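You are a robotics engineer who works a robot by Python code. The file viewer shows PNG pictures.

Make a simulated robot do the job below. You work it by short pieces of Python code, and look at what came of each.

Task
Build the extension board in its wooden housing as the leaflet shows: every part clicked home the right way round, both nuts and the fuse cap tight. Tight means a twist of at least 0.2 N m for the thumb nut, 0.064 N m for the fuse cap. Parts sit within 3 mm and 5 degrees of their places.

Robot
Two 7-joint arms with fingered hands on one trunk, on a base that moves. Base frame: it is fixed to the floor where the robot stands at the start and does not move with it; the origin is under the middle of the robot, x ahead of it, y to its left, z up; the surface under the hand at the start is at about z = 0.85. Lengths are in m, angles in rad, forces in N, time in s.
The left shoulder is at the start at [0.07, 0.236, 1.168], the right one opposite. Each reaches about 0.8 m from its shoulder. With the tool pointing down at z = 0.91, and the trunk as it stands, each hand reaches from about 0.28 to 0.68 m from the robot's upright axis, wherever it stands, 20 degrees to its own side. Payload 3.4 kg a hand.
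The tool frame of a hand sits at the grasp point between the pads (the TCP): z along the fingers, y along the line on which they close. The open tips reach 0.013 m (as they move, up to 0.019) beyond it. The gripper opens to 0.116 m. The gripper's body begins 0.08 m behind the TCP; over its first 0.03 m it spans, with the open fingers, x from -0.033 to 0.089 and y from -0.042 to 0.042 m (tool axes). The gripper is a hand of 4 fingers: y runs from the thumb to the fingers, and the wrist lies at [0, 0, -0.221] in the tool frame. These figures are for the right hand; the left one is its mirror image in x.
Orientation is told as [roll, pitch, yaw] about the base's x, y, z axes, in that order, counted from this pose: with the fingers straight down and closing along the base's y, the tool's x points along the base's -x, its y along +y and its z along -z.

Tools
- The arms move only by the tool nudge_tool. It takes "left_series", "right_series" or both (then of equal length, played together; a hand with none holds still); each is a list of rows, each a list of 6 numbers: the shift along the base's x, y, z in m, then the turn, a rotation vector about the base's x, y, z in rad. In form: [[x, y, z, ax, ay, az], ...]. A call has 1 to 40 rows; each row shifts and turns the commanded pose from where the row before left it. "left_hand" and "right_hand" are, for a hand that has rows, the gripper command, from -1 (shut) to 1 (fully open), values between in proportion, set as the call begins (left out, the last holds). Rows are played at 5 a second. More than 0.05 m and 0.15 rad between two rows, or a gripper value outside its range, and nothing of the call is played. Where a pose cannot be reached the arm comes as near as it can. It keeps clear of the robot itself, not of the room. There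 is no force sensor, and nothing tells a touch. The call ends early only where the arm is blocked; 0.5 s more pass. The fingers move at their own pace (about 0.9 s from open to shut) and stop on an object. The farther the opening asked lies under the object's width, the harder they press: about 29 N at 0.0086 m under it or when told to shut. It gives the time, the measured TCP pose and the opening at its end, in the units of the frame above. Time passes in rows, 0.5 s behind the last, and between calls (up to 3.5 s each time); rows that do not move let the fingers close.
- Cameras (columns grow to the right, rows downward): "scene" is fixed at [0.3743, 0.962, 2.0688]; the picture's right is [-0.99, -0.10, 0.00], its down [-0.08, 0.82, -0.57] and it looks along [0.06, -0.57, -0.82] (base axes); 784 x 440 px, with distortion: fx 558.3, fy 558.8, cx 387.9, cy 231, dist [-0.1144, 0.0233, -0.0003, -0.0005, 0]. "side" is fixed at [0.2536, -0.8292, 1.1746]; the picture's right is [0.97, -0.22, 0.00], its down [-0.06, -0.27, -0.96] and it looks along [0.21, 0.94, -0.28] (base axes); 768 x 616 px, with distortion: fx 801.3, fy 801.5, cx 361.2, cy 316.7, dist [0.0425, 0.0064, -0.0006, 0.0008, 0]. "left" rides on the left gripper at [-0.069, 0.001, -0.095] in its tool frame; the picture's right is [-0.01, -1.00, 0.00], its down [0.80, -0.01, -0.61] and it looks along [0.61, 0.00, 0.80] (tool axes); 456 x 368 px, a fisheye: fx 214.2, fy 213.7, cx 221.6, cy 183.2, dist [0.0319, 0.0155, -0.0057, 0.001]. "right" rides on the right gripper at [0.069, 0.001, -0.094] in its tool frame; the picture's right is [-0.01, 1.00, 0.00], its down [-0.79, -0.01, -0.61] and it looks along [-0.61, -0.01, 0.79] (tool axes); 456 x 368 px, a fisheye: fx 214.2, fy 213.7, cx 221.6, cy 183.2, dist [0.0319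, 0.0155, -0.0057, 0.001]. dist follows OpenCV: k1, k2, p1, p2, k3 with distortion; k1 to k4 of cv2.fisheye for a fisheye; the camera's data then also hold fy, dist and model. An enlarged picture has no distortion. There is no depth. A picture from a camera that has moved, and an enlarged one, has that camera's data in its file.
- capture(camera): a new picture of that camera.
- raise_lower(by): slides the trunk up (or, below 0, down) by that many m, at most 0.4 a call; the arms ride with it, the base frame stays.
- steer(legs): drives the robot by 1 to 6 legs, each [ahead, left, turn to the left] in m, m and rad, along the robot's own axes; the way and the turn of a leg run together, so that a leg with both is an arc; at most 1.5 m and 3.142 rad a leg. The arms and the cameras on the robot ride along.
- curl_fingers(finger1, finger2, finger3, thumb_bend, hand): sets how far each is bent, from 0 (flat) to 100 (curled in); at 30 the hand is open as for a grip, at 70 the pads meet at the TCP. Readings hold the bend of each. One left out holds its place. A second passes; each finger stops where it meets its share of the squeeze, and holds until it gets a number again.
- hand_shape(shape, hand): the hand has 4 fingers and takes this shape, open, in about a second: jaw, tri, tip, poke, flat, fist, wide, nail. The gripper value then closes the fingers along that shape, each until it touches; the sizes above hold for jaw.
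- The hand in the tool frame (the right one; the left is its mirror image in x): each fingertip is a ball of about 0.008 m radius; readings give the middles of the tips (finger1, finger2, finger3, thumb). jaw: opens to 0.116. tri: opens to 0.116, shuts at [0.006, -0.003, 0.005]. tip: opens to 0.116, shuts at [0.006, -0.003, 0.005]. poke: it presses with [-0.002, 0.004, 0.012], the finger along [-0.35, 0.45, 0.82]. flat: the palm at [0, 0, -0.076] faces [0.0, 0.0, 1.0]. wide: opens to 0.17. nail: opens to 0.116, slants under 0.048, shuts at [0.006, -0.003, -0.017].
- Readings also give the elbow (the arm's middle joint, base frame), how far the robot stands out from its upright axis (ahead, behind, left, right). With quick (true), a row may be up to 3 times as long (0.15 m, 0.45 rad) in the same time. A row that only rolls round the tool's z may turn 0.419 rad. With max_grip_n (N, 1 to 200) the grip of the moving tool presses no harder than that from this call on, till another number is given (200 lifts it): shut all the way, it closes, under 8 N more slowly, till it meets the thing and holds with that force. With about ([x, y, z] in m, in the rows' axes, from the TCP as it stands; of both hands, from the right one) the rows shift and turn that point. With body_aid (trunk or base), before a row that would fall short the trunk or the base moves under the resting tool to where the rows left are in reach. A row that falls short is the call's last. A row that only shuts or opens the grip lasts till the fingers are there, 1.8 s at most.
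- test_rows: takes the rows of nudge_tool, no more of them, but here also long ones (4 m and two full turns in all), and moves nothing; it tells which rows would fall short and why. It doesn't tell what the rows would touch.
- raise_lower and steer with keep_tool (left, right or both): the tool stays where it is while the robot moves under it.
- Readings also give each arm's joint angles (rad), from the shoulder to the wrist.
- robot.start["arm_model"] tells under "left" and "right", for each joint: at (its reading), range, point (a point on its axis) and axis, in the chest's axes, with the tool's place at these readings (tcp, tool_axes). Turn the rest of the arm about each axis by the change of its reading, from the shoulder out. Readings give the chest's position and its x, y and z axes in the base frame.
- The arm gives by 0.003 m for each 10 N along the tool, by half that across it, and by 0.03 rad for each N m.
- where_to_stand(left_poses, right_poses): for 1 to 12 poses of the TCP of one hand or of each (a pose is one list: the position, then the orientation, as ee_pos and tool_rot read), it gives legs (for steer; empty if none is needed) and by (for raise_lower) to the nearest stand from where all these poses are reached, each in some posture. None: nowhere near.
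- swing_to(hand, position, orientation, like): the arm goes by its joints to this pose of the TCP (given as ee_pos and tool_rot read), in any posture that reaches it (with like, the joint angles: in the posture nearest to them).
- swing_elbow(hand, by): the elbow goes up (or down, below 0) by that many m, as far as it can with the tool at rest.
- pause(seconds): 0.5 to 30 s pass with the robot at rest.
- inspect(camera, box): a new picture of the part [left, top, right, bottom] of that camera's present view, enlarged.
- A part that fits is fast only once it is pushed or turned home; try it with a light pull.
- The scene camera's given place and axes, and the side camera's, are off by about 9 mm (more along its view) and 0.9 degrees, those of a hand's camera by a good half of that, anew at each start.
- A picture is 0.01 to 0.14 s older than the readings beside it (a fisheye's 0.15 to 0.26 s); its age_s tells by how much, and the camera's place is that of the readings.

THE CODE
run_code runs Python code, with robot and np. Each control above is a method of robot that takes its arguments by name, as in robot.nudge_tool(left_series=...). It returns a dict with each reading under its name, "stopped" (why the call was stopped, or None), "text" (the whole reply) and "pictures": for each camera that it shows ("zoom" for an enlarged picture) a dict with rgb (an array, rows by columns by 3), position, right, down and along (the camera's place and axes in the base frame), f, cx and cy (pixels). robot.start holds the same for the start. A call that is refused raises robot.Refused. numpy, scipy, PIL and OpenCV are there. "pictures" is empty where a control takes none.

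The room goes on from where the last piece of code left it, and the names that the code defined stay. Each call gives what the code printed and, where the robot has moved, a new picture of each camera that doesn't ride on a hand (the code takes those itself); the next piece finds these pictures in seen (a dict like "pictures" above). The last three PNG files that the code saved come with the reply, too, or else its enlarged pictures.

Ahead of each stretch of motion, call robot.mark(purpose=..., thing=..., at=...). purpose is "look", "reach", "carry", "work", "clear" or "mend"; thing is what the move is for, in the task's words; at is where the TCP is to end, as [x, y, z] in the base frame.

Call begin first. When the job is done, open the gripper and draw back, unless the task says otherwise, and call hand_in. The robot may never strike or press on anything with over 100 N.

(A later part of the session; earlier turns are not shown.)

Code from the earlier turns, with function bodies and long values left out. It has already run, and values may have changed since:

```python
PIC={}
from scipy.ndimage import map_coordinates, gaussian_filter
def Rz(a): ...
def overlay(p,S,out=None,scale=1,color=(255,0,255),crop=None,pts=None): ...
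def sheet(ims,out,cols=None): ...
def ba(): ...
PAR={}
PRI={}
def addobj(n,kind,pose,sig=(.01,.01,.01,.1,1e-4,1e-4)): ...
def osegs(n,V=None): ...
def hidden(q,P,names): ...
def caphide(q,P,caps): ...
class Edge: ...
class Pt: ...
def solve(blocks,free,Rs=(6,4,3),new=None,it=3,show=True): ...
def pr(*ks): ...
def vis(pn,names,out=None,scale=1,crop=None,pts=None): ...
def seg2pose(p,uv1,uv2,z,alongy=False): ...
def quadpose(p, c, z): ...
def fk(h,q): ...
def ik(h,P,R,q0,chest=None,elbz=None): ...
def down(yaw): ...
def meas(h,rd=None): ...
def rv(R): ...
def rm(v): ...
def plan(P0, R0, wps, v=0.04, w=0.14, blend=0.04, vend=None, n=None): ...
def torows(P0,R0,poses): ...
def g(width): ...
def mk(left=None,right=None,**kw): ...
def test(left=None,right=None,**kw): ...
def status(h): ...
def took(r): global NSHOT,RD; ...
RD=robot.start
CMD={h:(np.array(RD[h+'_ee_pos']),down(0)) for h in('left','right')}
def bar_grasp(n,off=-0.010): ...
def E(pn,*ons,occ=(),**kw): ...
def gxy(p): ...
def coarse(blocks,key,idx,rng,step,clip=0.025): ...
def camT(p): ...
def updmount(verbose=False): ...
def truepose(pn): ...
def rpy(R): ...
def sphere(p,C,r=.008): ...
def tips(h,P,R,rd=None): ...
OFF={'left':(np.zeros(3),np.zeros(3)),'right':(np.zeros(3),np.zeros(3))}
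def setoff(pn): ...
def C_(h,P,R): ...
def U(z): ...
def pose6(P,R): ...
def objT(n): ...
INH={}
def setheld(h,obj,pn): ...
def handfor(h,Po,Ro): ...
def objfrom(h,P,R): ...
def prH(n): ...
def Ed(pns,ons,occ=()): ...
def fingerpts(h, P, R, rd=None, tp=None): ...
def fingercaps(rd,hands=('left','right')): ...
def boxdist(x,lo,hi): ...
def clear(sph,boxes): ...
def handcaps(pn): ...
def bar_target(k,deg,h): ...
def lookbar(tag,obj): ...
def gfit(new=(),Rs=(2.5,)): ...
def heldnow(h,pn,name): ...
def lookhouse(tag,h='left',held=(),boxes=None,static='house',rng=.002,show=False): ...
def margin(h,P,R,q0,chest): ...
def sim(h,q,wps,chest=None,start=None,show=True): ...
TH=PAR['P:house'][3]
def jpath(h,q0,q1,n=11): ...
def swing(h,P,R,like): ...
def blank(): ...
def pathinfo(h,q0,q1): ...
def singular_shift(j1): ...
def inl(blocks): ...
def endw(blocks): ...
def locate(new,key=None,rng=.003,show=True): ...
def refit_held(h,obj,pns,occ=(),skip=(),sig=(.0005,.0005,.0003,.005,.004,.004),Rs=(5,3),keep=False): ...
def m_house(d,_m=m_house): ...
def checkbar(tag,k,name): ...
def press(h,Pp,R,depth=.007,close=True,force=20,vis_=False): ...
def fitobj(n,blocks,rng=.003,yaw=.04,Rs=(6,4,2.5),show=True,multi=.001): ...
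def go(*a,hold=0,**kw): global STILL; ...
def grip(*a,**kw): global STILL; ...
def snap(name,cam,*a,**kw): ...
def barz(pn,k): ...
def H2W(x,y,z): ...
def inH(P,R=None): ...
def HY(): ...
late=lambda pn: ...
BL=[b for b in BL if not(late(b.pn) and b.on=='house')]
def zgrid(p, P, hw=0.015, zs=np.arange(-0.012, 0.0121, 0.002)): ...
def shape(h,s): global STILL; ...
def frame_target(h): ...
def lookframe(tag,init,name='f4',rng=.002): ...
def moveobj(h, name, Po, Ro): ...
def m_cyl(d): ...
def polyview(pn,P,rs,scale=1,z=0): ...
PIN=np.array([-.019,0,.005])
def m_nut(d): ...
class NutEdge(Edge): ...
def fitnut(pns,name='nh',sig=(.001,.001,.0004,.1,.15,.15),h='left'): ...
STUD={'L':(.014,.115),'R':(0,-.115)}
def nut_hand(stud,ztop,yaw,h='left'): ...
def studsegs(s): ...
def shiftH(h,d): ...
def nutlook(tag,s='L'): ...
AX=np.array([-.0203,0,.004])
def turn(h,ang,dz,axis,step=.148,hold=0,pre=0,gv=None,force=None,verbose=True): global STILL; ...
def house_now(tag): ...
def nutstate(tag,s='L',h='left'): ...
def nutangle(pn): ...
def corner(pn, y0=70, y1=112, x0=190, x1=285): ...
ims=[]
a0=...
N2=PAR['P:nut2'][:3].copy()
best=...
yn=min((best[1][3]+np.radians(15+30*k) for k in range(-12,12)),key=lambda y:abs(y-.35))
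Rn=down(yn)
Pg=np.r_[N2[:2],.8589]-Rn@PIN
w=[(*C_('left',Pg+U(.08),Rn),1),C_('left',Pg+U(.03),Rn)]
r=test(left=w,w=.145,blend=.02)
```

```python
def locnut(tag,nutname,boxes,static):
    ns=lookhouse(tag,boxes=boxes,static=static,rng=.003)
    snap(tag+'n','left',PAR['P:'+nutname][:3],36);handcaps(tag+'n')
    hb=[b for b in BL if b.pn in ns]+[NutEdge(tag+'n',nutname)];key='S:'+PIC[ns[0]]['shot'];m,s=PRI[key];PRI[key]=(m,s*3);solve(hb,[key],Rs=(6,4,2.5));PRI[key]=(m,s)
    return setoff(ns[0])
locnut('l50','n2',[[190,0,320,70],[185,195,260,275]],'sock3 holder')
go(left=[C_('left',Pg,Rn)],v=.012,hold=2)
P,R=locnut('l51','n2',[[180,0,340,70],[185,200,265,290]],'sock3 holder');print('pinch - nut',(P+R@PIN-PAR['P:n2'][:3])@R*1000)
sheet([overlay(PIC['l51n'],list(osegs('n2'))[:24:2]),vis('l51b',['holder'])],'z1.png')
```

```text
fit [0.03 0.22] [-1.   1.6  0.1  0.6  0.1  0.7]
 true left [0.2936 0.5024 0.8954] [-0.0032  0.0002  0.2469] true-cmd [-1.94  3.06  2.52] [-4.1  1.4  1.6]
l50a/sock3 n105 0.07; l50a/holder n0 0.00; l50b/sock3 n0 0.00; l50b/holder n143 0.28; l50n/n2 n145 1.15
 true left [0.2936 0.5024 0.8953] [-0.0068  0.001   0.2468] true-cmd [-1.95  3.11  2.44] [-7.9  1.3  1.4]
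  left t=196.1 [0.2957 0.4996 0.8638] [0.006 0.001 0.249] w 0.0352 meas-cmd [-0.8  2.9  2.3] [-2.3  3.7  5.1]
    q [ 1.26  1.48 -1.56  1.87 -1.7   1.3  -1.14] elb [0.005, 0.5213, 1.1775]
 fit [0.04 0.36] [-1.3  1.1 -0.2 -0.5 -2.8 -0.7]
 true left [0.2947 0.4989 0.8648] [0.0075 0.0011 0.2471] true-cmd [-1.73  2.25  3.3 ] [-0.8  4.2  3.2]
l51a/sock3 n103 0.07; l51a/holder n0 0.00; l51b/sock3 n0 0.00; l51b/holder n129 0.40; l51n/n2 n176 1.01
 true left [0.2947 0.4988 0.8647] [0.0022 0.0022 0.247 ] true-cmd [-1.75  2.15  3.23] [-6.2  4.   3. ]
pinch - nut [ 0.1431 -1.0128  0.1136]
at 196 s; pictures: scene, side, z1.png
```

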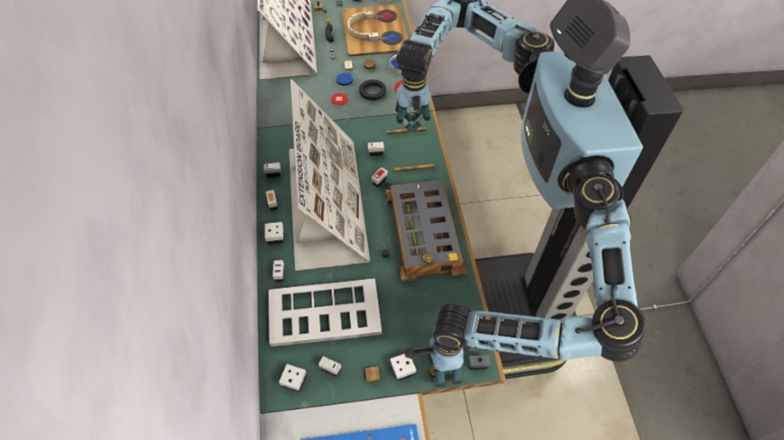

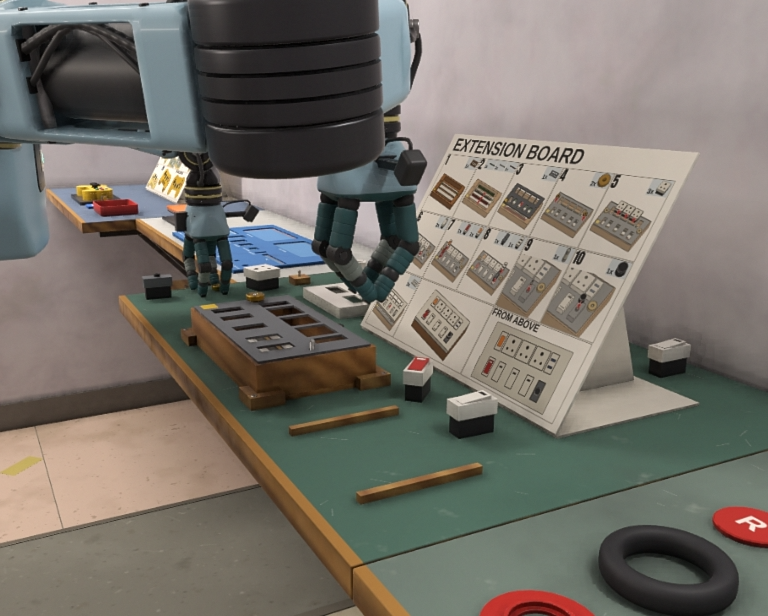

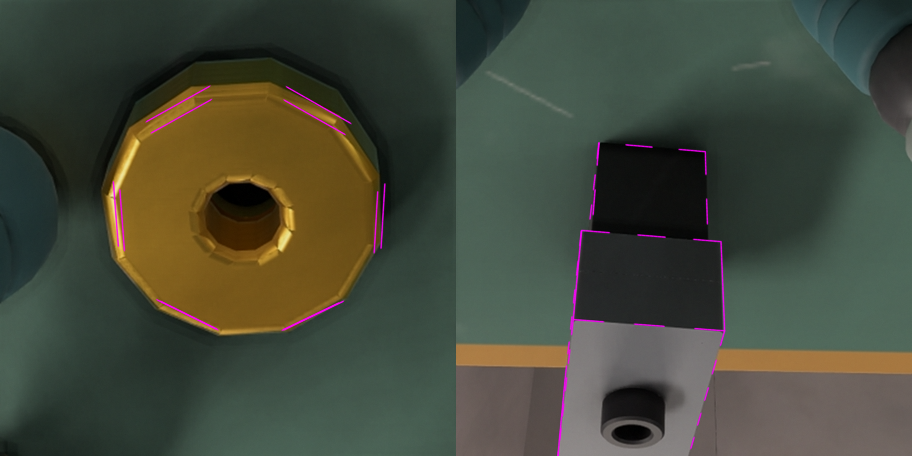

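```python
setheld('left','n2','l51n')
grip('left',-1,force=10,rows=2);print(RD['left_fingertips'])
robot.mark(purpose='carry',thing='thumb nut',at=H2W(0,-.115,.02).tolist())
go(left=[(CMD['left'][0]+U(.012),None),(CMD['left'][0]+U(.075),None)],v=.02,hold=1);print(RD['left_fingertips'])
snap('l52n','left',box=[178,102,262,186]);INH['left']=(np.array([-.0202,0,.0042]),INH['left'][1]);fitnut('l52n')
house_now('l52')
addobj('h4','house',np.r_[PAR['P:f5'][:3]+Rz(TH)@[.00035,.0002,-.003],PAR['P:f5'][3]],(.001,.001,.0001,.005,1e-4,1e-4));b=Ed('l52D l52S','h4',['f5'])
for e in b: e.skip=set(range(4,60))
solve(b,['P:h4'],Rs=(4,3));prH('h4');HN='h4';prH('f5')
snap('d52','side',H2W(*STUD['R'],.012),22)
sheet([overlay(PIC['l52n'],list(osegs('nh'))[:24:2]),overlay(PIC['d52'],studsegs('R'),crop=(156,80,612,536))],'z1.png')
```

```text
in hand [-19.14   1.01   4.89] [   2.7   -1.5 -260.2]
  left t=198.0 [0.2955 0.4995 0.8637] [0.006 0.001 0.249] w 0.0106 meas-cmd [-1.   2.8  2.2] [-2.3  3.7  5.1]
[[-0.019, 0.0188, 0.0055], [0.0192, 0.0043, 0.0051], [0.0196, -0.0068, 0.0032], [-0.018, -0.0173, 0.0054]]
  left t=199.8 [0.2974 0.4991 0.939 ] [0.006 0.001 0.249] w 0.0116 meas-cmd [0.9 2.4 2.5] [-2.3  3.7  5.1]
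    q [ 1.35  1.52 -1.43  1.93 -1.61  1.5  -1.15] elb [-0.0112, 0.519, 1.1819]
[[-0.0191, 0.0178, 0.0053], [0.0186, 0.0037, 0.0041], [0.0196, -0.0068, 0.0032], [-0.0177, -0.0162, 0.0049]]
l52n/nh n135 0.64
 in hand [-19.53   0.95   4.34] [  16.4    9.4 -240.5]
 tilt [-13.   7.] [ 0.0805  0.0298  0.1815 10.5185  7.0753  5.1906]
 frame at [-1.16 -0.  ] 0.0 [0.12 0.16]
l52D/h4 n128 0.16; l52S/h4 n124 0.16
  h4 in housing frame mm [-0.74 -0.37  0.07] rot mrad [-0.  -0.  -0.7] +- [0.06 0.1  0.04 0.77 0.1  0.1 ]
  f5 in housing frame mm [-0.41  0.36  2.98] rot mrad [-0.1 -0.3  0.7] +- [0.05 0.07 0.03 0.77 0.1  0.1 ]
at 200 s; pictures: scene, side, z1.png
```

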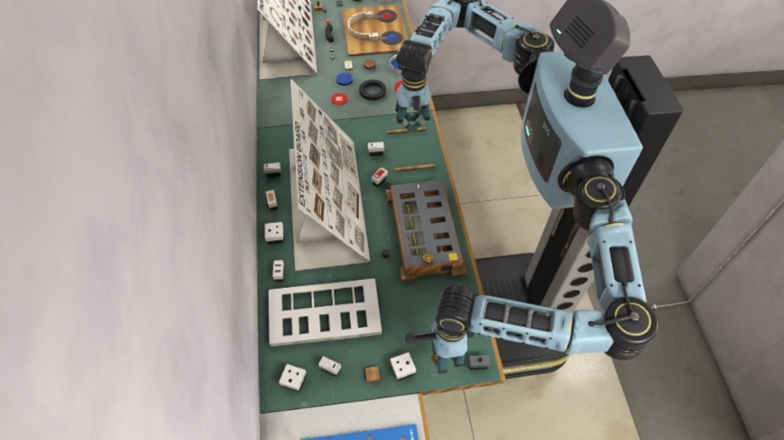

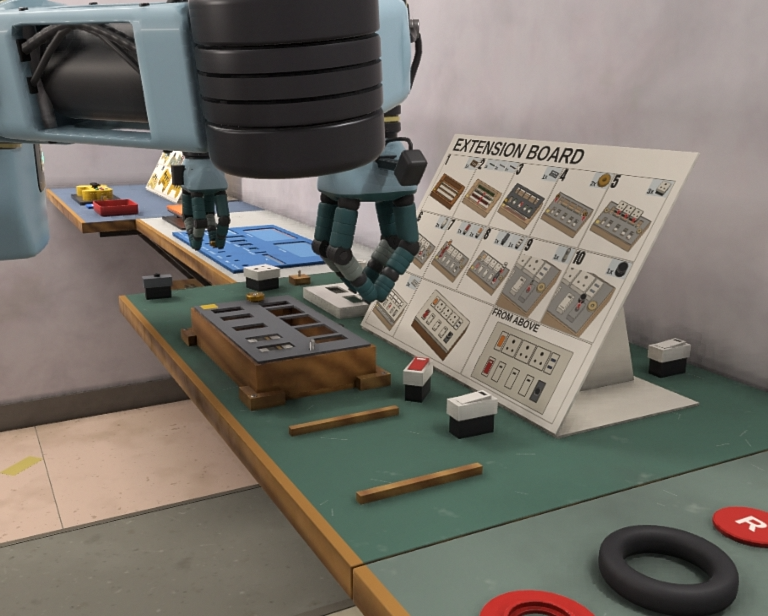

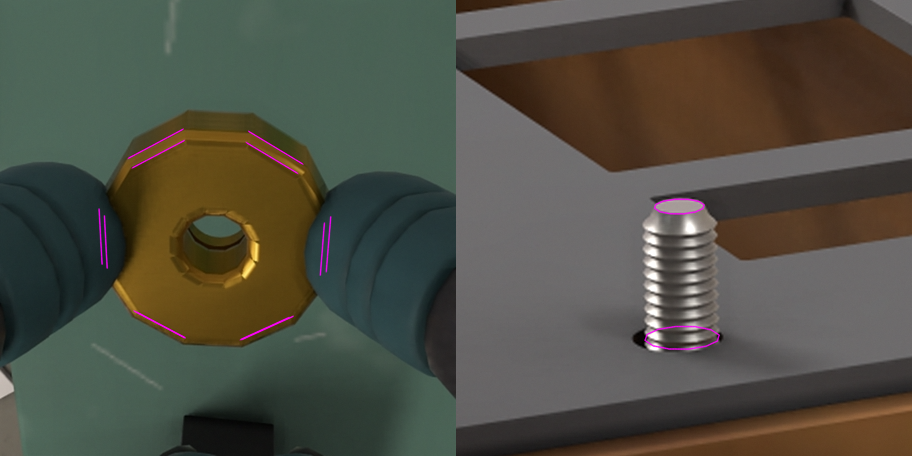

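```python
OFF['left']=(np.array([-.0005,.0005,.0015]),np.array([0,-.002,0]))
Y0=3.13
P,R=nut_hand('R',.029,Y0);Pc,Rc=C_('left',P,R)
wl=[(np.r_[Pc[:2],.943],Rc,1),(Pc,None)];wr=[(np.array([.47,-.27,1.03]),None)]
r=test(left=wl,right=wr,blend=.01,w=.145)
if 'every row' in r['text']:
    go(left=wl,right=wr,blend=.01,w=.145,hold=2);print(RD['left joints allow a turn about the tool\'s z of'])
    FB2=[[170,0,320,100],[280,0,420,130],[250,90,400,200]]
    ns=lookhouse('l53',boxes=FB2,static='f5',rng=.003)
    snap('l53n','left',box=[178,102,262,186]);fitnut('l53n',sig=(.001,.001,.0001,.1,.15,.15));prH('nh');snap('d53','side',H2W(*STUD['R'],.018),28)
    sheet([vis('l53a',['f5']),overlay(PIC['l53n'],list(osegs('nh'))[:24:2]+studsegs('R')),overlay(PIC['d53'],list(osegs('nh'))[::2]+studsegs('R'),crop=(156,80,612,536))],'z1.png')
```

```text
23 rows: every row is in reach
left fingertips at the last pose, as now bent (base frame): [[0.389, -0.007, 0.923], [0.427, 0.007, 0.924], [0.427, 0.018, 0.924], [0.39, 0.027, 0.924]]
right fingertips at the last pose, as now bent (base frame): [[0.467, -0.289, 1.028], [0.462, -0.251, 1.029], [0.471, -0.249, 1.029], [0.477, -0.287, 1.029]]
  left t=205.7 [0.4073 0.0092 0.9287] [ 0.    -0.006  3.133] w 0.0109 meas-cmd [-2.2  0.9  2.4] [0.1 4.  3. ]
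    q [ 1.36  0.03 -1.46  1.52 -1.79  1.66  2.8 ] elb [0.2782, 0.2886, 1.1305]
  right t=205.7 [ 0.4684 -0.2691  1.0327] [-0.006 -0.005  1.815] w 0.0 meas-cmd [-1.6  0.9  2.7] [-0.4  0.1  0. ]
    q [ 1.47  1.47 -1.25  2.03  1.66 -1.77 -2.58] elb [0.2371, -0.4611, 1.1915]
[5.76, -0.175]
 fit [0.41 0.21 0.4 ] [-2.3  0.1  0.6 -1.7 -0.6  0.2]
 true left [0.4093 0.0087 0.9288] [-0.0015 -0.0037  3.1332] true-cmd [-0.21  0.36  2.47] [1.5 1.7 3.2]
l53n/nh n112 0.48
 in hand [-19.04  -0.02   4.34] [  17.3   24.3 -171.8]
 tilt [-19.  21.] [ 0.0454  0.0253  0.0922 10.841   6.775   4.3993]
  nh in housing frame mm [   0.94 -114.44   30.04] rot mrad [ -19.4   20.9 3066.9] +- [ 0.05  0.03  0.09 10.84  6.77  4.4 ]
at 206 s; pictures: scene, side, z1.png
```

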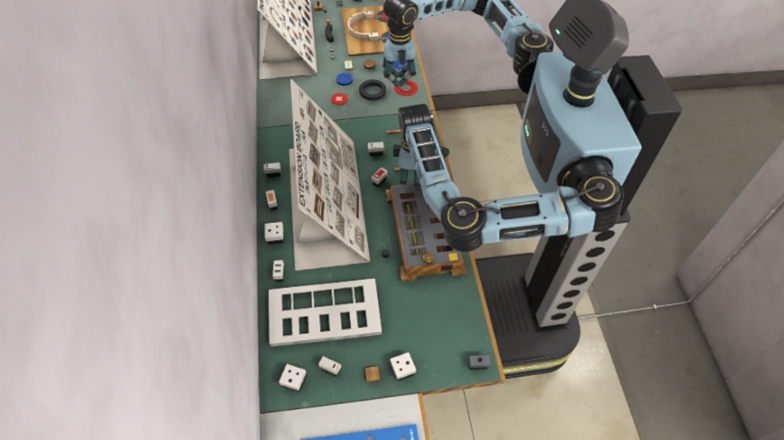

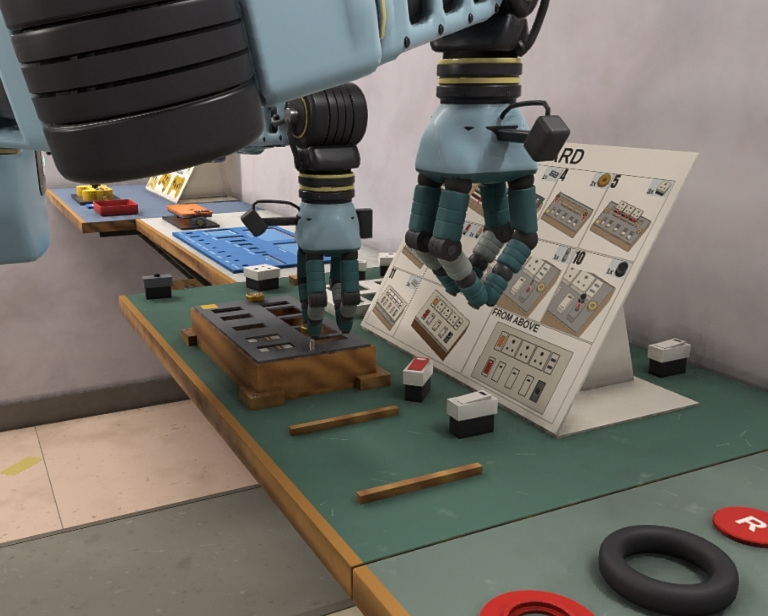

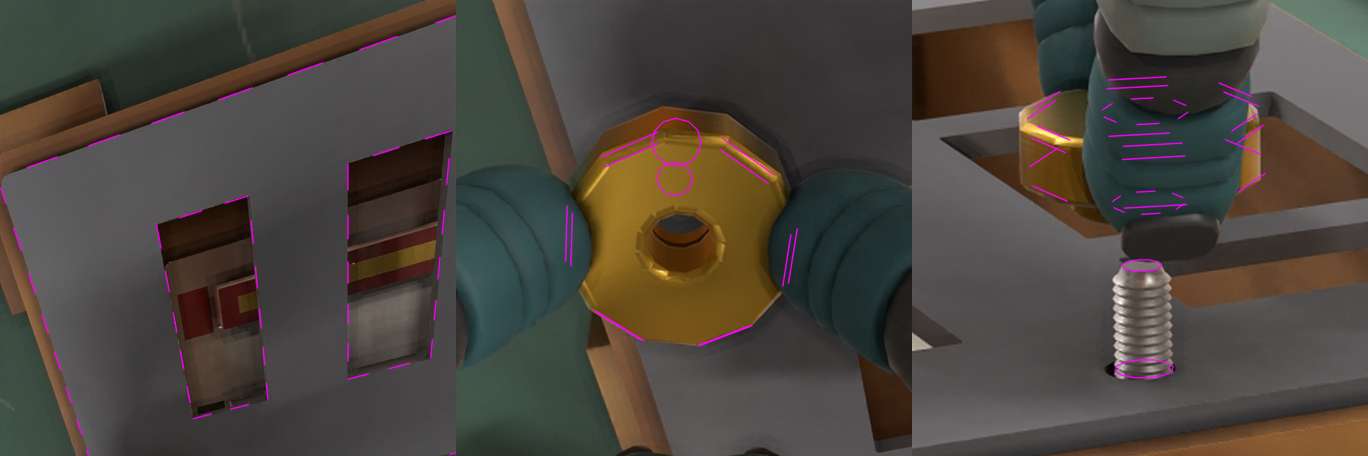

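```python
go(left=[shiftH('left',[-.0004,-.00055,-.004]),shiftH('left',[-.0004,-.00055,-.0135])],v=.003,blend=0,hold=2)
ns=lookhouse('l54',boxes=FB2,static='f5',rng=.002);AX=np.array([-.0195,.0002,.004]);P,R=truepose('l54a');print(inH(P+R@AX))
nutlook('l54','R')
```

```text
left t=207.6 [0.4086 0.0108 0.9148] [ 0.    -0.006  3.133] w 0.0109 meas-cmd [-0.7  3.1  2. ] [0.1 4.  3. ]
    q [ 1.34  0.03 -1.48  1.51 -1.8   1.63  2.79] elb [0.2777, 0.2896, 1.1269]
 fit [0.47 0.21 0.42] [-1.8  1.  -0.3 -1.  -2.3  1.5]
 true left [0.4088 0.0087 0.916 ] [-0.0002 -0.0038  3.1311] true-cmd [-0.46  0.99  3.14] [0.3 1.8 1.1]
[-0.     -0.1144  0.0176]
at 208 s; pictures: scene, side, z1.png
```

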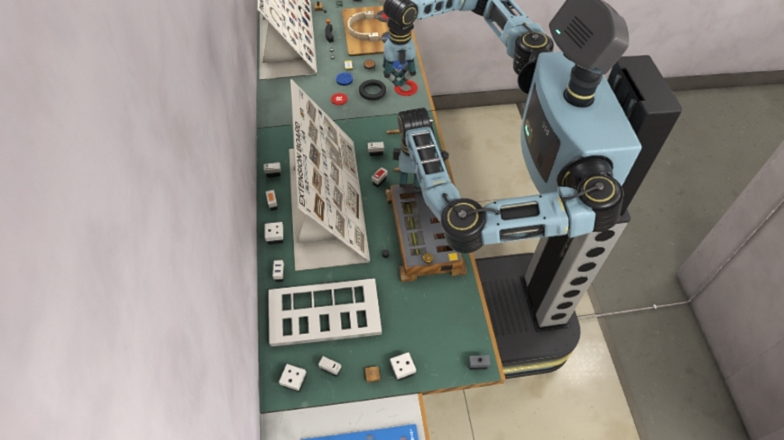

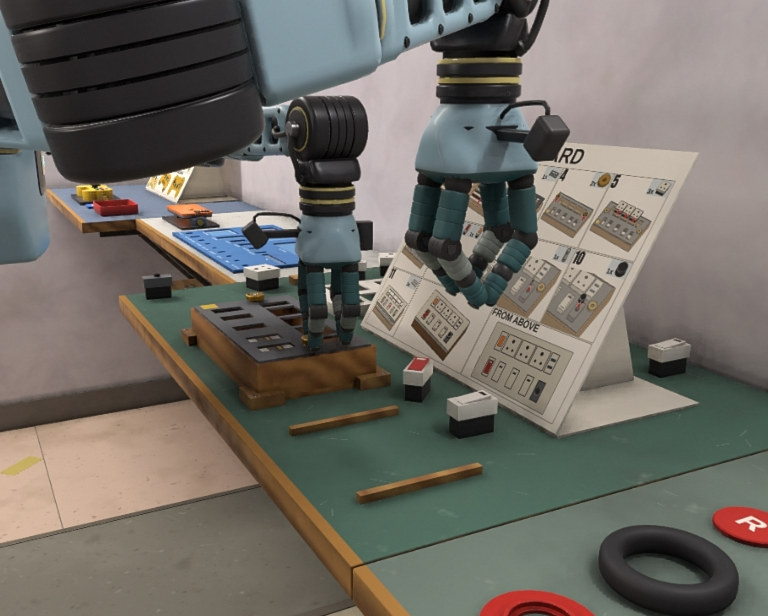

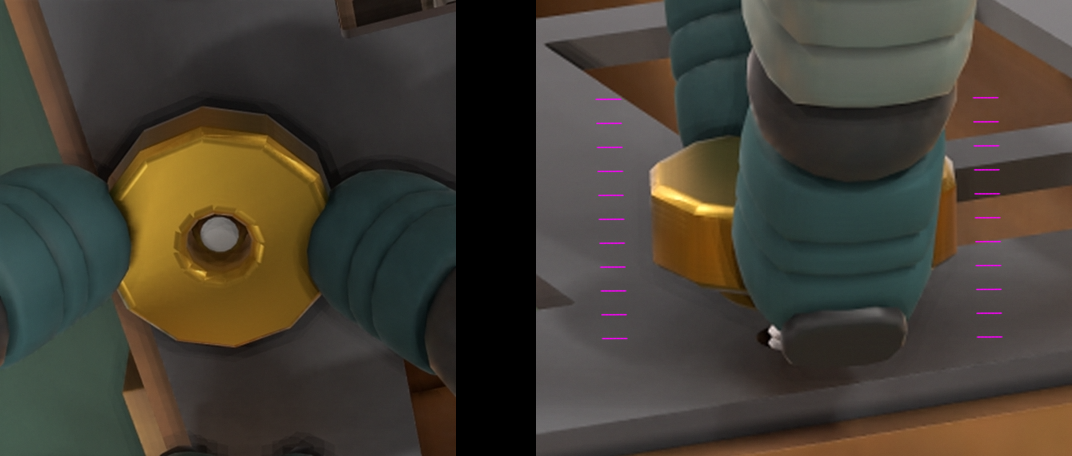

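```python
robot.mark(purpose='work',thing='thumb nut',at=meas('left')[0].tolist())
go(left=[shiftH('left',[0,-.0002,-.0008])],quiet=True,lg=-1,force=20)
turn('left',-5.65,-.0007,AX,step=.25,hold=1)
nutlook('l55','R')
```

```text
left t=213.7 [0.4055 0.0214 0.9135] [ 0.004 -0.006 -2.51 ] w 0.0124 meas-cmd [-0.   2.4  2.2] [-5.6  0.9 10. ]
    q [ 1.52  0.08 -1.67  1.57 -1.62  1.46 -2.82] [[-0.019, 0.0173, 0.0041], [0.0188, 0.0034, 0.0043], [0.0196, -0.0068, 0.0032], [-0.0173, -0.0155, 0.0039]]
at 214 s; pictures: scene, side, z1.png
```

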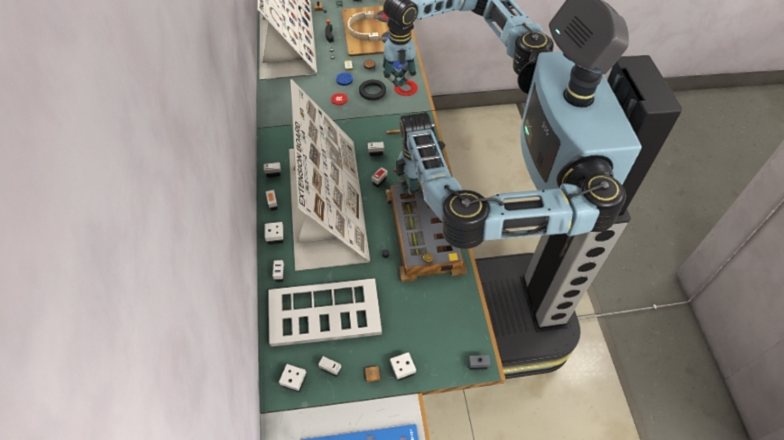

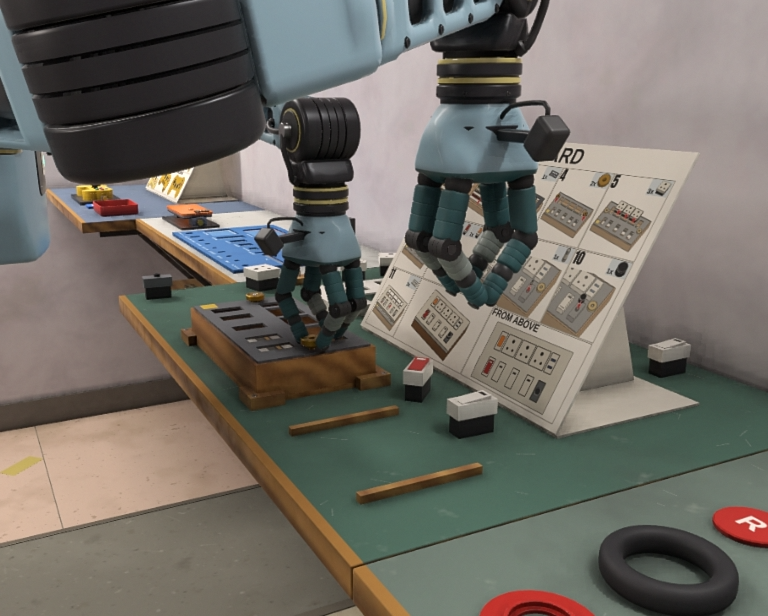

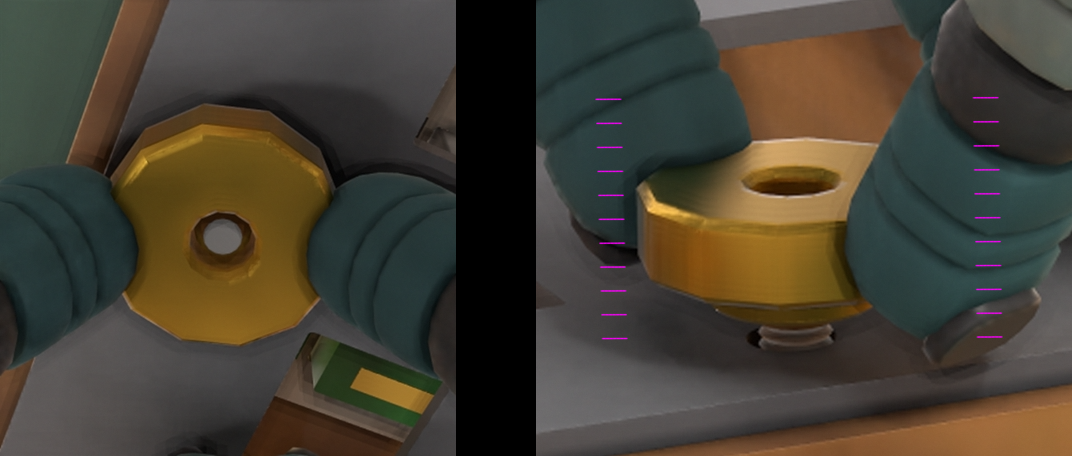

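```python
import inspect as _i
import dis
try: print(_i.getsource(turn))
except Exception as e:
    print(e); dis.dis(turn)
r=nutlook('n2s1b','R')
print(r)
```

```text
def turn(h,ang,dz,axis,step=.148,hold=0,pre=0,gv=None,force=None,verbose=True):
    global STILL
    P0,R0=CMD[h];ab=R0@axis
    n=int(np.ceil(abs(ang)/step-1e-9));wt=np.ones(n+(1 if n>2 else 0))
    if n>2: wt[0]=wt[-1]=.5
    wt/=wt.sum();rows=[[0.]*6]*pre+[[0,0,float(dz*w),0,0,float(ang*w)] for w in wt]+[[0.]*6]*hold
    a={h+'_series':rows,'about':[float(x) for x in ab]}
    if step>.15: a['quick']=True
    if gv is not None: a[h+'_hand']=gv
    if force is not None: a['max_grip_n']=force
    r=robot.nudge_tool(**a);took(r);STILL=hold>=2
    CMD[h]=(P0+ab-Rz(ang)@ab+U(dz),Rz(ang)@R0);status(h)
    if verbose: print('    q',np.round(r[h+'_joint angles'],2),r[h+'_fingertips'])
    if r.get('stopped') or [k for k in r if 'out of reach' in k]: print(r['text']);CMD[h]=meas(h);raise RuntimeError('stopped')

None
at 214 s; pictures: z1.png
```

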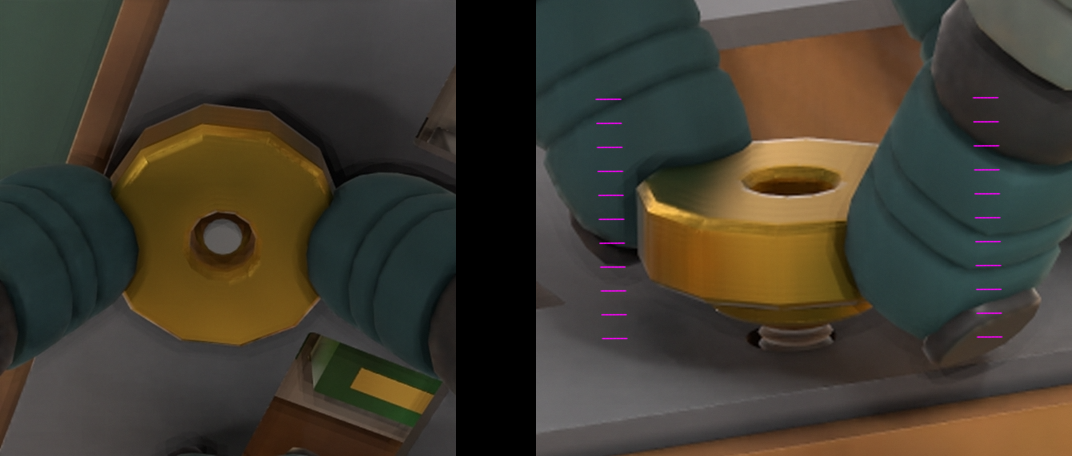

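```python
robot.mark(purpose="work",thing="right thumb nut",at=[0.4055,0.019,0.9103])
turn('left',5.65,-.0003,AX,step=.36,pre=2,gv=g(.036))
turn('left',-5.65,-.0007,AX,step=.25,pre=3,hold=1,gv=-1,force=22)
nutlook('n2s2','R')
```

```text
left t=218.8 [0.4078 0.0103 0.9132] [-0.004 -0.005  3.138] w 0.0351 meas-cmd [-1.5  2.8  2.2] [4. 3. 8.]
    q [ 1.35  0.04 -1.5   1.51 -1.79  1.62  2.8 ] [[-0.0195, 0.0257, 0.0054], [0.0193, 0.0259, 0.005], [0.0189, -0.026, 0.0041], [-0.018, -0.0259, 0.0051]]
  left t=225.5 [0.4036 0.0232 0.9123] [-0.001 -0.002 -2.515] w 0.0126 meas-cmd [-1.9  4.2  2. ] [0.8 0.6 5. ]
    q [ 1.52  0.08 -1.68  1.57 -1.62  1.46 -2.82] [[-0.0194, 0.0188, 0.0042], [0.0191, 0.0039, 0.004], [0.0192, -0.0052, 0.0042], [-0.0191, -0.0151, 0.0033]]
at 225 s; pictures: scene, side, z1.png
```

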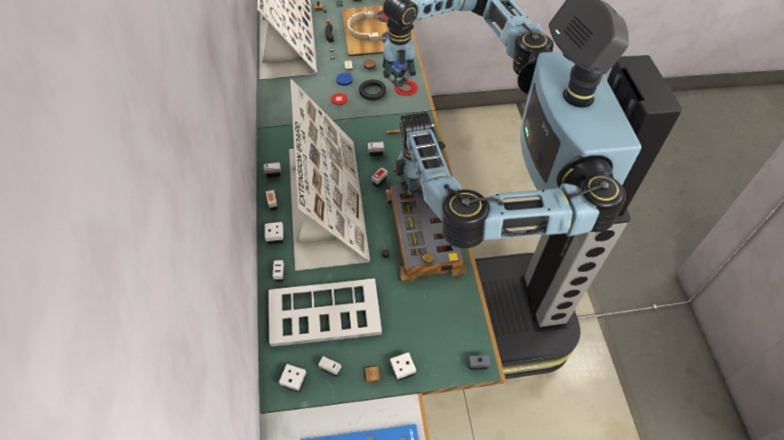

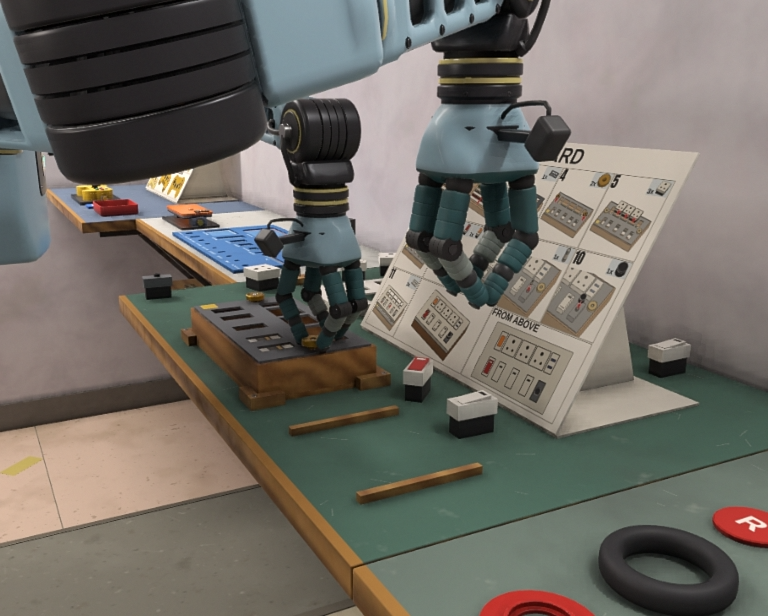

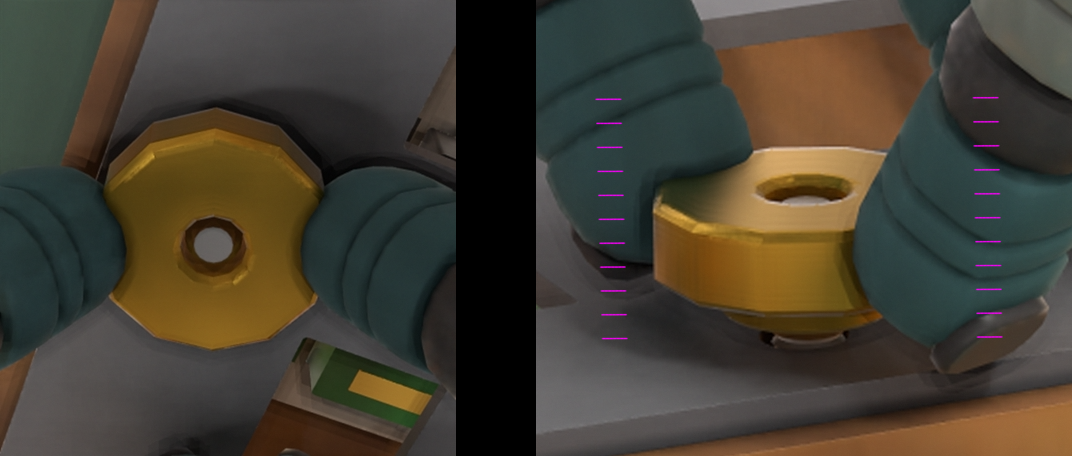

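```python
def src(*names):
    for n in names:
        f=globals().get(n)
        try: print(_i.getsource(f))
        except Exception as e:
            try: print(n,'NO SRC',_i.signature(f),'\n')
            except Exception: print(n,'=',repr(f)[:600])
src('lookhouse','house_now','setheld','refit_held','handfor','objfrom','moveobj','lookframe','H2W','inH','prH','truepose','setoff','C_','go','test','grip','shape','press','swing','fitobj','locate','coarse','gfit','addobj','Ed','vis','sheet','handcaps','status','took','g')
```

```text
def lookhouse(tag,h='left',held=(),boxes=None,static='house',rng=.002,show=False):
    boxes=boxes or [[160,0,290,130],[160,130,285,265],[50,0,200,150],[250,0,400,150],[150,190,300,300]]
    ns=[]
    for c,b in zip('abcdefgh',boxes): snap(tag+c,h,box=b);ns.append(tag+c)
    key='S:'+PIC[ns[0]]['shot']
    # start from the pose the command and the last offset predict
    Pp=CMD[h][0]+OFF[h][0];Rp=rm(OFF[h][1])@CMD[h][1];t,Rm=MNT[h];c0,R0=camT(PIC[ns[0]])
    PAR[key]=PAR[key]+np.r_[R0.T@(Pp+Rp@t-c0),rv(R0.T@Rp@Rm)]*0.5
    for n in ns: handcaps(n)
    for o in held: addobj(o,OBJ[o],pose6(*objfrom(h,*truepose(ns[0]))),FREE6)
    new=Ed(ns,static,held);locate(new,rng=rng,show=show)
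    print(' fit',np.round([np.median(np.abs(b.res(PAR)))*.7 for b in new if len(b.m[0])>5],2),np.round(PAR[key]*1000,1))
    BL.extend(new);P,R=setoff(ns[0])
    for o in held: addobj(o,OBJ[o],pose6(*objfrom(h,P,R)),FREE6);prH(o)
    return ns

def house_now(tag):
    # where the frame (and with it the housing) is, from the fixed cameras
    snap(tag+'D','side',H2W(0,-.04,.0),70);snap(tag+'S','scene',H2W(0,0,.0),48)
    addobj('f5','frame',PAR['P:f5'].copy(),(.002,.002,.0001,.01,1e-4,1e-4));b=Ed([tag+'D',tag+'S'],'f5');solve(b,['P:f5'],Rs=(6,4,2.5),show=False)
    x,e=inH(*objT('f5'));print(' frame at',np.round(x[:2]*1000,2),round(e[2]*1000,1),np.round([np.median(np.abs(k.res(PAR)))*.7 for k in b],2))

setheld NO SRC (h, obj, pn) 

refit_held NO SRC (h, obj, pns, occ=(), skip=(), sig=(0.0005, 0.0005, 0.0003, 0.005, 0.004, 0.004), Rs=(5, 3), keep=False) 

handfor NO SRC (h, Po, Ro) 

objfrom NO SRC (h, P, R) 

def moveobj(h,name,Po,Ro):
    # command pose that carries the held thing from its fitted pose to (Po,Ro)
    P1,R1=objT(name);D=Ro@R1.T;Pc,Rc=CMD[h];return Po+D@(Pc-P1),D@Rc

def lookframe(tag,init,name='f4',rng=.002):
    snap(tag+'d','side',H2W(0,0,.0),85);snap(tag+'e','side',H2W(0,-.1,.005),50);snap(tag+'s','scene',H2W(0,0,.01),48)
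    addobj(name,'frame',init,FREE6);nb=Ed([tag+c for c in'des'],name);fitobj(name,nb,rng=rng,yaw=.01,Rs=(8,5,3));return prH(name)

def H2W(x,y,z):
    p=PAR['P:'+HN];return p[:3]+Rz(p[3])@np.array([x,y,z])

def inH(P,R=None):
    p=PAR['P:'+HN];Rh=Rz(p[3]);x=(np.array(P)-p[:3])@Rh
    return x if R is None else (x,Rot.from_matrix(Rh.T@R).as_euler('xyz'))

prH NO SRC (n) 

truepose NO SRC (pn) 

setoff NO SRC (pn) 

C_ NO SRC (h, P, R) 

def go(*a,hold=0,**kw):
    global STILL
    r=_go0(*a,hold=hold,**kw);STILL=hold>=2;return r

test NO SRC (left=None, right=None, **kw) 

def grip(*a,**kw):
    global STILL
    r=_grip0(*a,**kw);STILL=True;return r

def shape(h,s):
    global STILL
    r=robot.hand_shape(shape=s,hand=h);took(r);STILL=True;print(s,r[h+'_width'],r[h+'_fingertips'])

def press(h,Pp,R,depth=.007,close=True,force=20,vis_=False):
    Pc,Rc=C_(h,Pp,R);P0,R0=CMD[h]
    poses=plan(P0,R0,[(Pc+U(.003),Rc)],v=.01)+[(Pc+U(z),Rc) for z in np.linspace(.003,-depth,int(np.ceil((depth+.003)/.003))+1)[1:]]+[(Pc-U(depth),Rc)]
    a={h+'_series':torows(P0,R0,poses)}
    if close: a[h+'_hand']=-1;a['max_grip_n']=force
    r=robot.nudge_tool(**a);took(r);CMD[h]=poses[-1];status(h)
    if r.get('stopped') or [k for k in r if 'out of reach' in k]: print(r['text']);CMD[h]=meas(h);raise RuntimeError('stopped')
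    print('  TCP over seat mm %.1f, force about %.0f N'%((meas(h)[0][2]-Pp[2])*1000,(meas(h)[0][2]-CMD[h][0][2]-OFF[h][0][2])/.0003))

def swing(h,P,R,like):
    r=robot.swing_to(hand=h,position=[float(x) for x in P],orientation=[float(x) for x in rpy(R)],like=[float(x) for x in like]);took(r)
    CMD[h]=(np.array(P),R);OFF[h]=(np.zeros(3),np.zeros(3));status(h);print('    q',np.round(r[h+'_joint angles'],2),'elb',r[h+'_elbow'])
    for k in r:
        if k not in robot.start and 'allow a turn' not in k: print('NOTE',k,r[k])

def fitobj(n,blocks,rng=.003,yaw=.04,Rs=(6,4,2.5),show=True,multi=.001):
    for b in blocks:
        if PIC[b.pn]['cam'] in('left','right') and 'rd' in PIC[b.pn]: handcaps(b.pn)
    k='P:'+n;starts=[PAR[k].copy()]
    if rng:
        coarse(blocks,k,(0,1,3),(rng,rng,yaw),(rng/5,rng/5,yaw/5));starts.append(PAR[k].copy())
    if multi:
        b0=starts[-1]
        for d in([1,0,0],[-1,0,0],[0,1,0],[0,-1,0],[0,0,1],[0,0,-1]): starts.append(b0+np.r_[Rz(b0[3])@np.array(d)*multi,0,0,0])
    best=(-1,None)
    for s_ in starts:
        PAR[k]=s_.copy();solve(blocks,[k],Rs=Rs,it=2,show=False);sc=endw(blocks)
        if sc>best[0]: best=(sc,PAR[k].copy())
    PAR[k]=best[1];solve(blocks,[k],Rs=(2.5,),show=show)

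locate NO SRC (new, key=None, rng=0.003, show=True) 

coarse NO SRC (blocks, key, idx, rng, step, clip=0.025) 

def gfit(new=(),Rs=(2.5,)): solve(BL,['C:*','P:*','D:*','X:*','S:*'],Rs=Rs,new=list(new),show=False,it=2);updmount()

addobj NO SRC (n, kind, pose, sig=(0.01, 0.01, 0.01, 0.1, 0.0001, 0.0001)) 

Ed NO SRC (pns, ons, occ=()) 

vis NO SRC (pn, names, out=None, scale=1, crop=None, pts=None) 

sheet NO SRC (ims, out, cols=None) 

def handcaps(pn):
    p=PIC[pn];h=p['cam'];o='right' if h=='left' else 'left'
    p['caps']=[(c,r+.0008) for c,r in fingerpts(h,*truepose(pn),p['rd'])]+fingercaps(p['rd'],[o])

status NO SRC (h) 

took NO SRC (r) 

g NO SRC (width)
at 225 s; pictures: none, as the robot has not moved
```

```python
print(OFF['left'])
im=nutstate('n2q2','R');sheet([im],'z1.png')
P,R=truepose('n2q2a');Pf,Rf=objT('f5');st=Pf+Rf@np.array([0,-.115,0.]);print('axis in tool',np.round(R.T@(st-P)*1000,2),OFF['left'])
print(np.round(R.T@(PAR['P:ns'][:3]-P)*1000,2), np.round((PAR['P:ns'][2]-.8945)*1000,2))
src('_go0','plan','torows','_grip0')
```

```text
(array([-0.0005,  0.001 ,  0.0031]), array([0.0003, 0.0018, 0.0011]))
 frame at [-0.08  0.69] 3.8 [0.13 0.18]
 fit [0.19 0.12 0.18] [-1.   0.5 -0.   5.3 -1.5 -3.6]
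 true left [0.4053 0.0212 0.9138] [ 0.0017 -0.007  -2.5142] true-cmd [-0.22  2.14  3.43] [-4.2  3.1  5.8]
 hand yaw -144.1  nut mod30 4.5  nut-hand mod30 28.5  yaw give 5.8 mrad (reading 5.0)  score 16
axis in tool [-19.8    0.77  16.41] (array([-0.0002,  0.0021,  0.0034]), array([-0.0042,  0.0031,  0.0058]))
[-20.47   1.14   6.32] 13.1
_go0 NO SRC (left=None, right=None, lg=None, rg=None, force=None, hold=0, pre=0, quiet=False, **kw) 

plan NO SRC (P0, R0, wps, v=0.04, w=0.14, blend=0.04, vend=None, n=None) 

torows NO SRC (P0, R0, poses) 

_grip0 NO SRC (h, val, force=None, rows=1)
at 225 s; pictures: z1.png
```

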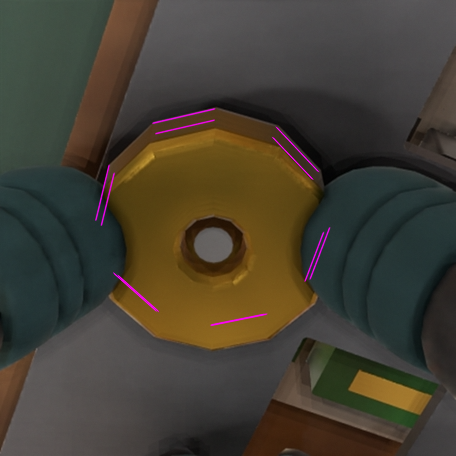

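```python
turn('left',5.65,-.0002,AX,step=.36,pre=2,gv=g(.036))
turn('left',-5.65,-.0004,AX,step=.25,pre=3,hold=1,gv=-1,force=22)
nutlook('n2s3','R')
```

```text
left t=230.7 [0.4086 0.0095 0.9152] [-0.002 -0.004  3.137] w 0.037 meas-cmd [-0.7  2.   5.1] [2. 2. 7.]
    q [ 1.35  0.03 -1.5   1.51 -1.8   1.62  2.8 ] [[-0.0188, 0.0261, 0.0038], [0.019, 0.0248, 0.0033], [0.0192, -0.0245, 0.0037], [-0.0195, -0.0257, 0.004]]
  left t=237.6 [0.4005 0.0196 0.913 ] [ 0.002 -0.011 -2.516] w 0.0133 meas-cmd [-5.   0.6  3.3] [-6.9  6.2  4. ]
    q [ 1.52  0.08 -1.68  1.57 -1.61  1.45 -2.83] [[-0.0189, 0.0166, 0.0041], [0.0187, 0.0038, 0.0042], [0.0189, -0.0059, 0.0028], [-0.0179, -0.0139, 0.0035]]
at 238 s; pictures: scene, side, z1.png
```

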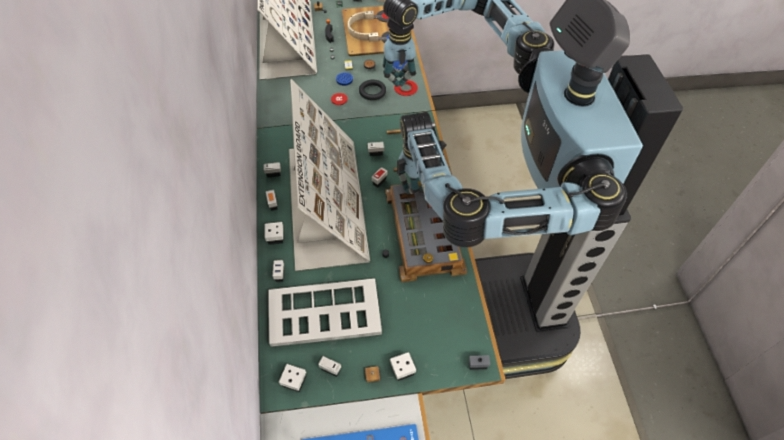

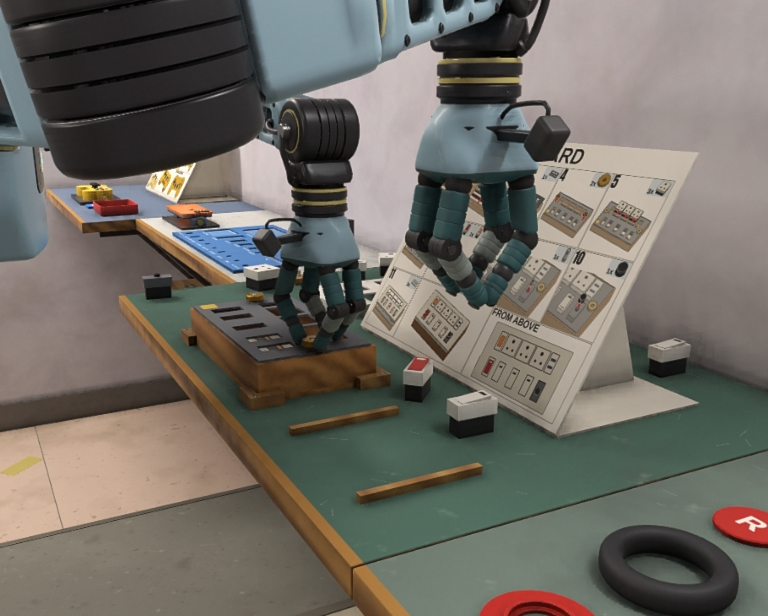

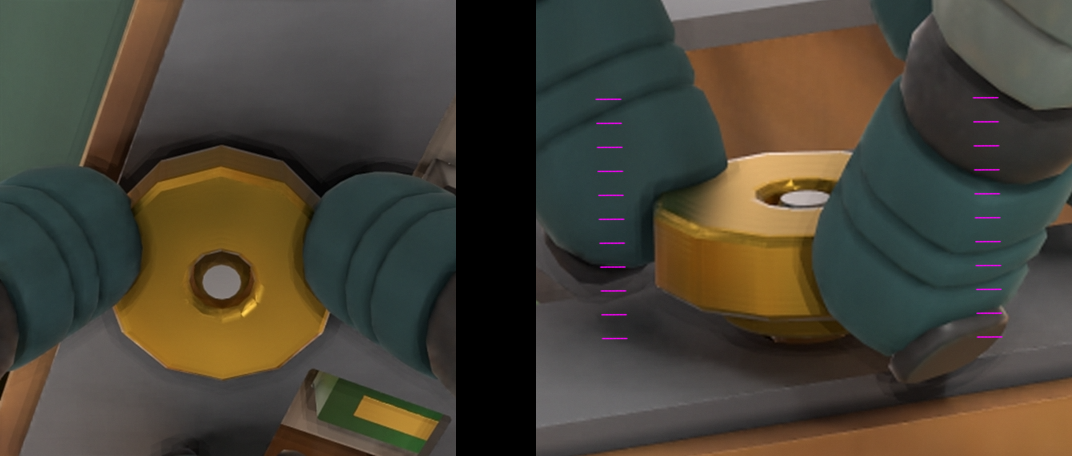

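```python
im=nutstate('n2q3','R');sheet([im],'z1.png')
P,R=truepose('n2q3a');Pf,Rf=objT('f5');st=Pf+Rf@np.array([0,-.115,0.]);print('axis in tool',np.round(R.T@(st-P)*1000,2),OFF['left'])
print(RD['robot x, y, heading'],RD['chest position'],RD['chest axes'],RD['left_ee_pos'],CMD['left'][0])
print(RD['text'][:1500])
```

```text
frame at [-0.3   0.81] 6.6 [0.39 0.34]
 fit [0.28 0.13 0.23] [-1.6  0.8 -0.4  6.1 -1.8 -5.4]
 true left [0.4027 0.0184 0.9136] [ 0.0067 -0.0152 -2.5133] true-cmd [-2.87 -0.68  3.83] [-13.2   6.8   6.7]
 hand yaw -144.0  nut mod30 14.8  nut-hand mod30 8.8  yaw give 6.7 mrad (reading 4.0)  score 10
axis in tool [-15.74  -0.13  16.04] (array([-0.0029, -0.0007,  0.0038]), array([-0.0132,  0.0068,  0.0067]))
[0.002, 0.0037, 0.234] [0.0017, -0.0026, 1.189] [[0.9734, 0.2293, -0.001], [-0.2293, 0.9734, 0.0029], [0.0016, -0.0026, 1.0]] [0.4005, 0.0196, 0.913] [0.4055 0.019  0.9097]
time: 237.6
left_ee_pos: [0.4005, 0.0196, 0.913]
left_tool_rot: [0.002, -0.011, -2.516]
left_width: 0.0133
left_shape: tri
left_bend: [64.0, 72.0, 71.0, 63.0]
left_fingertips: [[-0.0189, 0.0166, 0.0041], [0.0187, 0.0038, 0.0042], [0.0189, -0.0059, 0.0028], [-0.0179, -0.0139, 0.0035]]
left_joint angles: [1.518, 0.079, -1.681, 1.567, -1.614, 1.449, -2.826]
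left_elbow: [0.2825, 0.3003, 1.1738]
right_ee_pos: [0.4685, -0.2688, 1.0316]
right_tool_rot: [-0.006, -0.005, 1.815]
right_width: 0.0
right_shape: wide
right_bend: [71.0, 73.0, 71.0, 70.0]
right_fingertips: [[0.0193, 0.0071, 0.0036], [-0.0191, 0.0036, 0.0031], [-0.0191, -0.0069, 0.003], [0.0184, -0.0031, 0.0028]]
right_joint angles: [1.468, 1.463, -1.25, 2.03, 1.658, -1.766, -2.58]
right_elbow: [0.2419, -0.463, 1.1914]
left joints allow a turn about the tool's z of: [0.175, -5.934]
trunk travel left (down, up): [-0.696, 0.244]
robot x, y, heading: [0.002, 0.0037, 0.234]
stands out: [0.444, 0.263, 0.294, 0.573]
chest position: [0.0017, -0.0026, 1.189]
chest axes: [[0.9734, 0.2293, -0.001], [-0.2293, 0.9734, 0.0029], [0.0016, -0.0026, 1.0]]
at 238 s; pictures: z1.png
```

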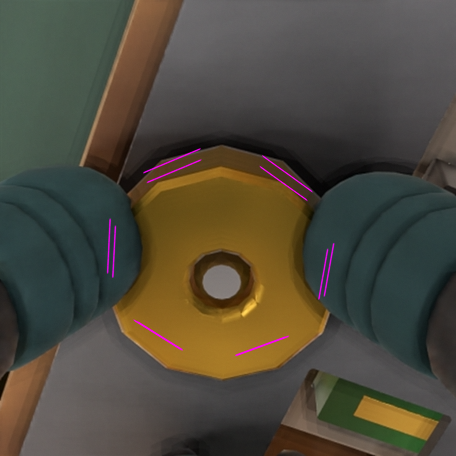

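```python
turn('left',5.65,.0001,AX,step=.36,pre=2,hold=1,gv=g(.036))
im=nutstate('n2q4','R');sheet([im],'z1.png')
P,R=truepose('n2q4a');Pf,Rf=objT('f5');st=Pf+Rf@np.array([0,-.115,0.]);print('axis in tool',np.round(R.T@(st-P)*1000,2),OFF['left'])
```

```text
left t=242.9 [0.4076 0.0112 0.9132] [-0.002 -0.004  3.139] w 0.0358 meas-cmd [-1.7  3.7  3.4] [2. 2. 9.]
    q [ 1.33  0.04 -1.5   1.51 -1.81  1.62  2.8 ] [[-0.0187, 0.0259, 0.004], [0.0194, 0.0262, 0.0043], [0.019, -0.0262, 0.0033], [-0.0185, -0.0269, 0.0048]]
 frame at [-0.33  0.51] 5.5 [0.13 0.26]
 fit [0.33 0.28 0.15] [-1.4  0.3  0.5 -3.5 -4.5  0.6]
 true left [0.409  0.0097 0.9143] [ 0.0009 -0.0003  3.1346] true-cmd [-0.33  2.19  4.41] [-0.9 -1.7  4.6]
 hand yaw 179.6  nut mod30 11.1  nut-hand mod30 11.5  yaw give 4.6 mrad (reading 9.0)  score 17
axis in tool [-19.31   1.15  16.71] (array([-0.0003,  0.0022,  0.0044]), array([-0.0009, -0.0017,  0.0046]))
at 243 s; pictures: scene, side, z1.png
```

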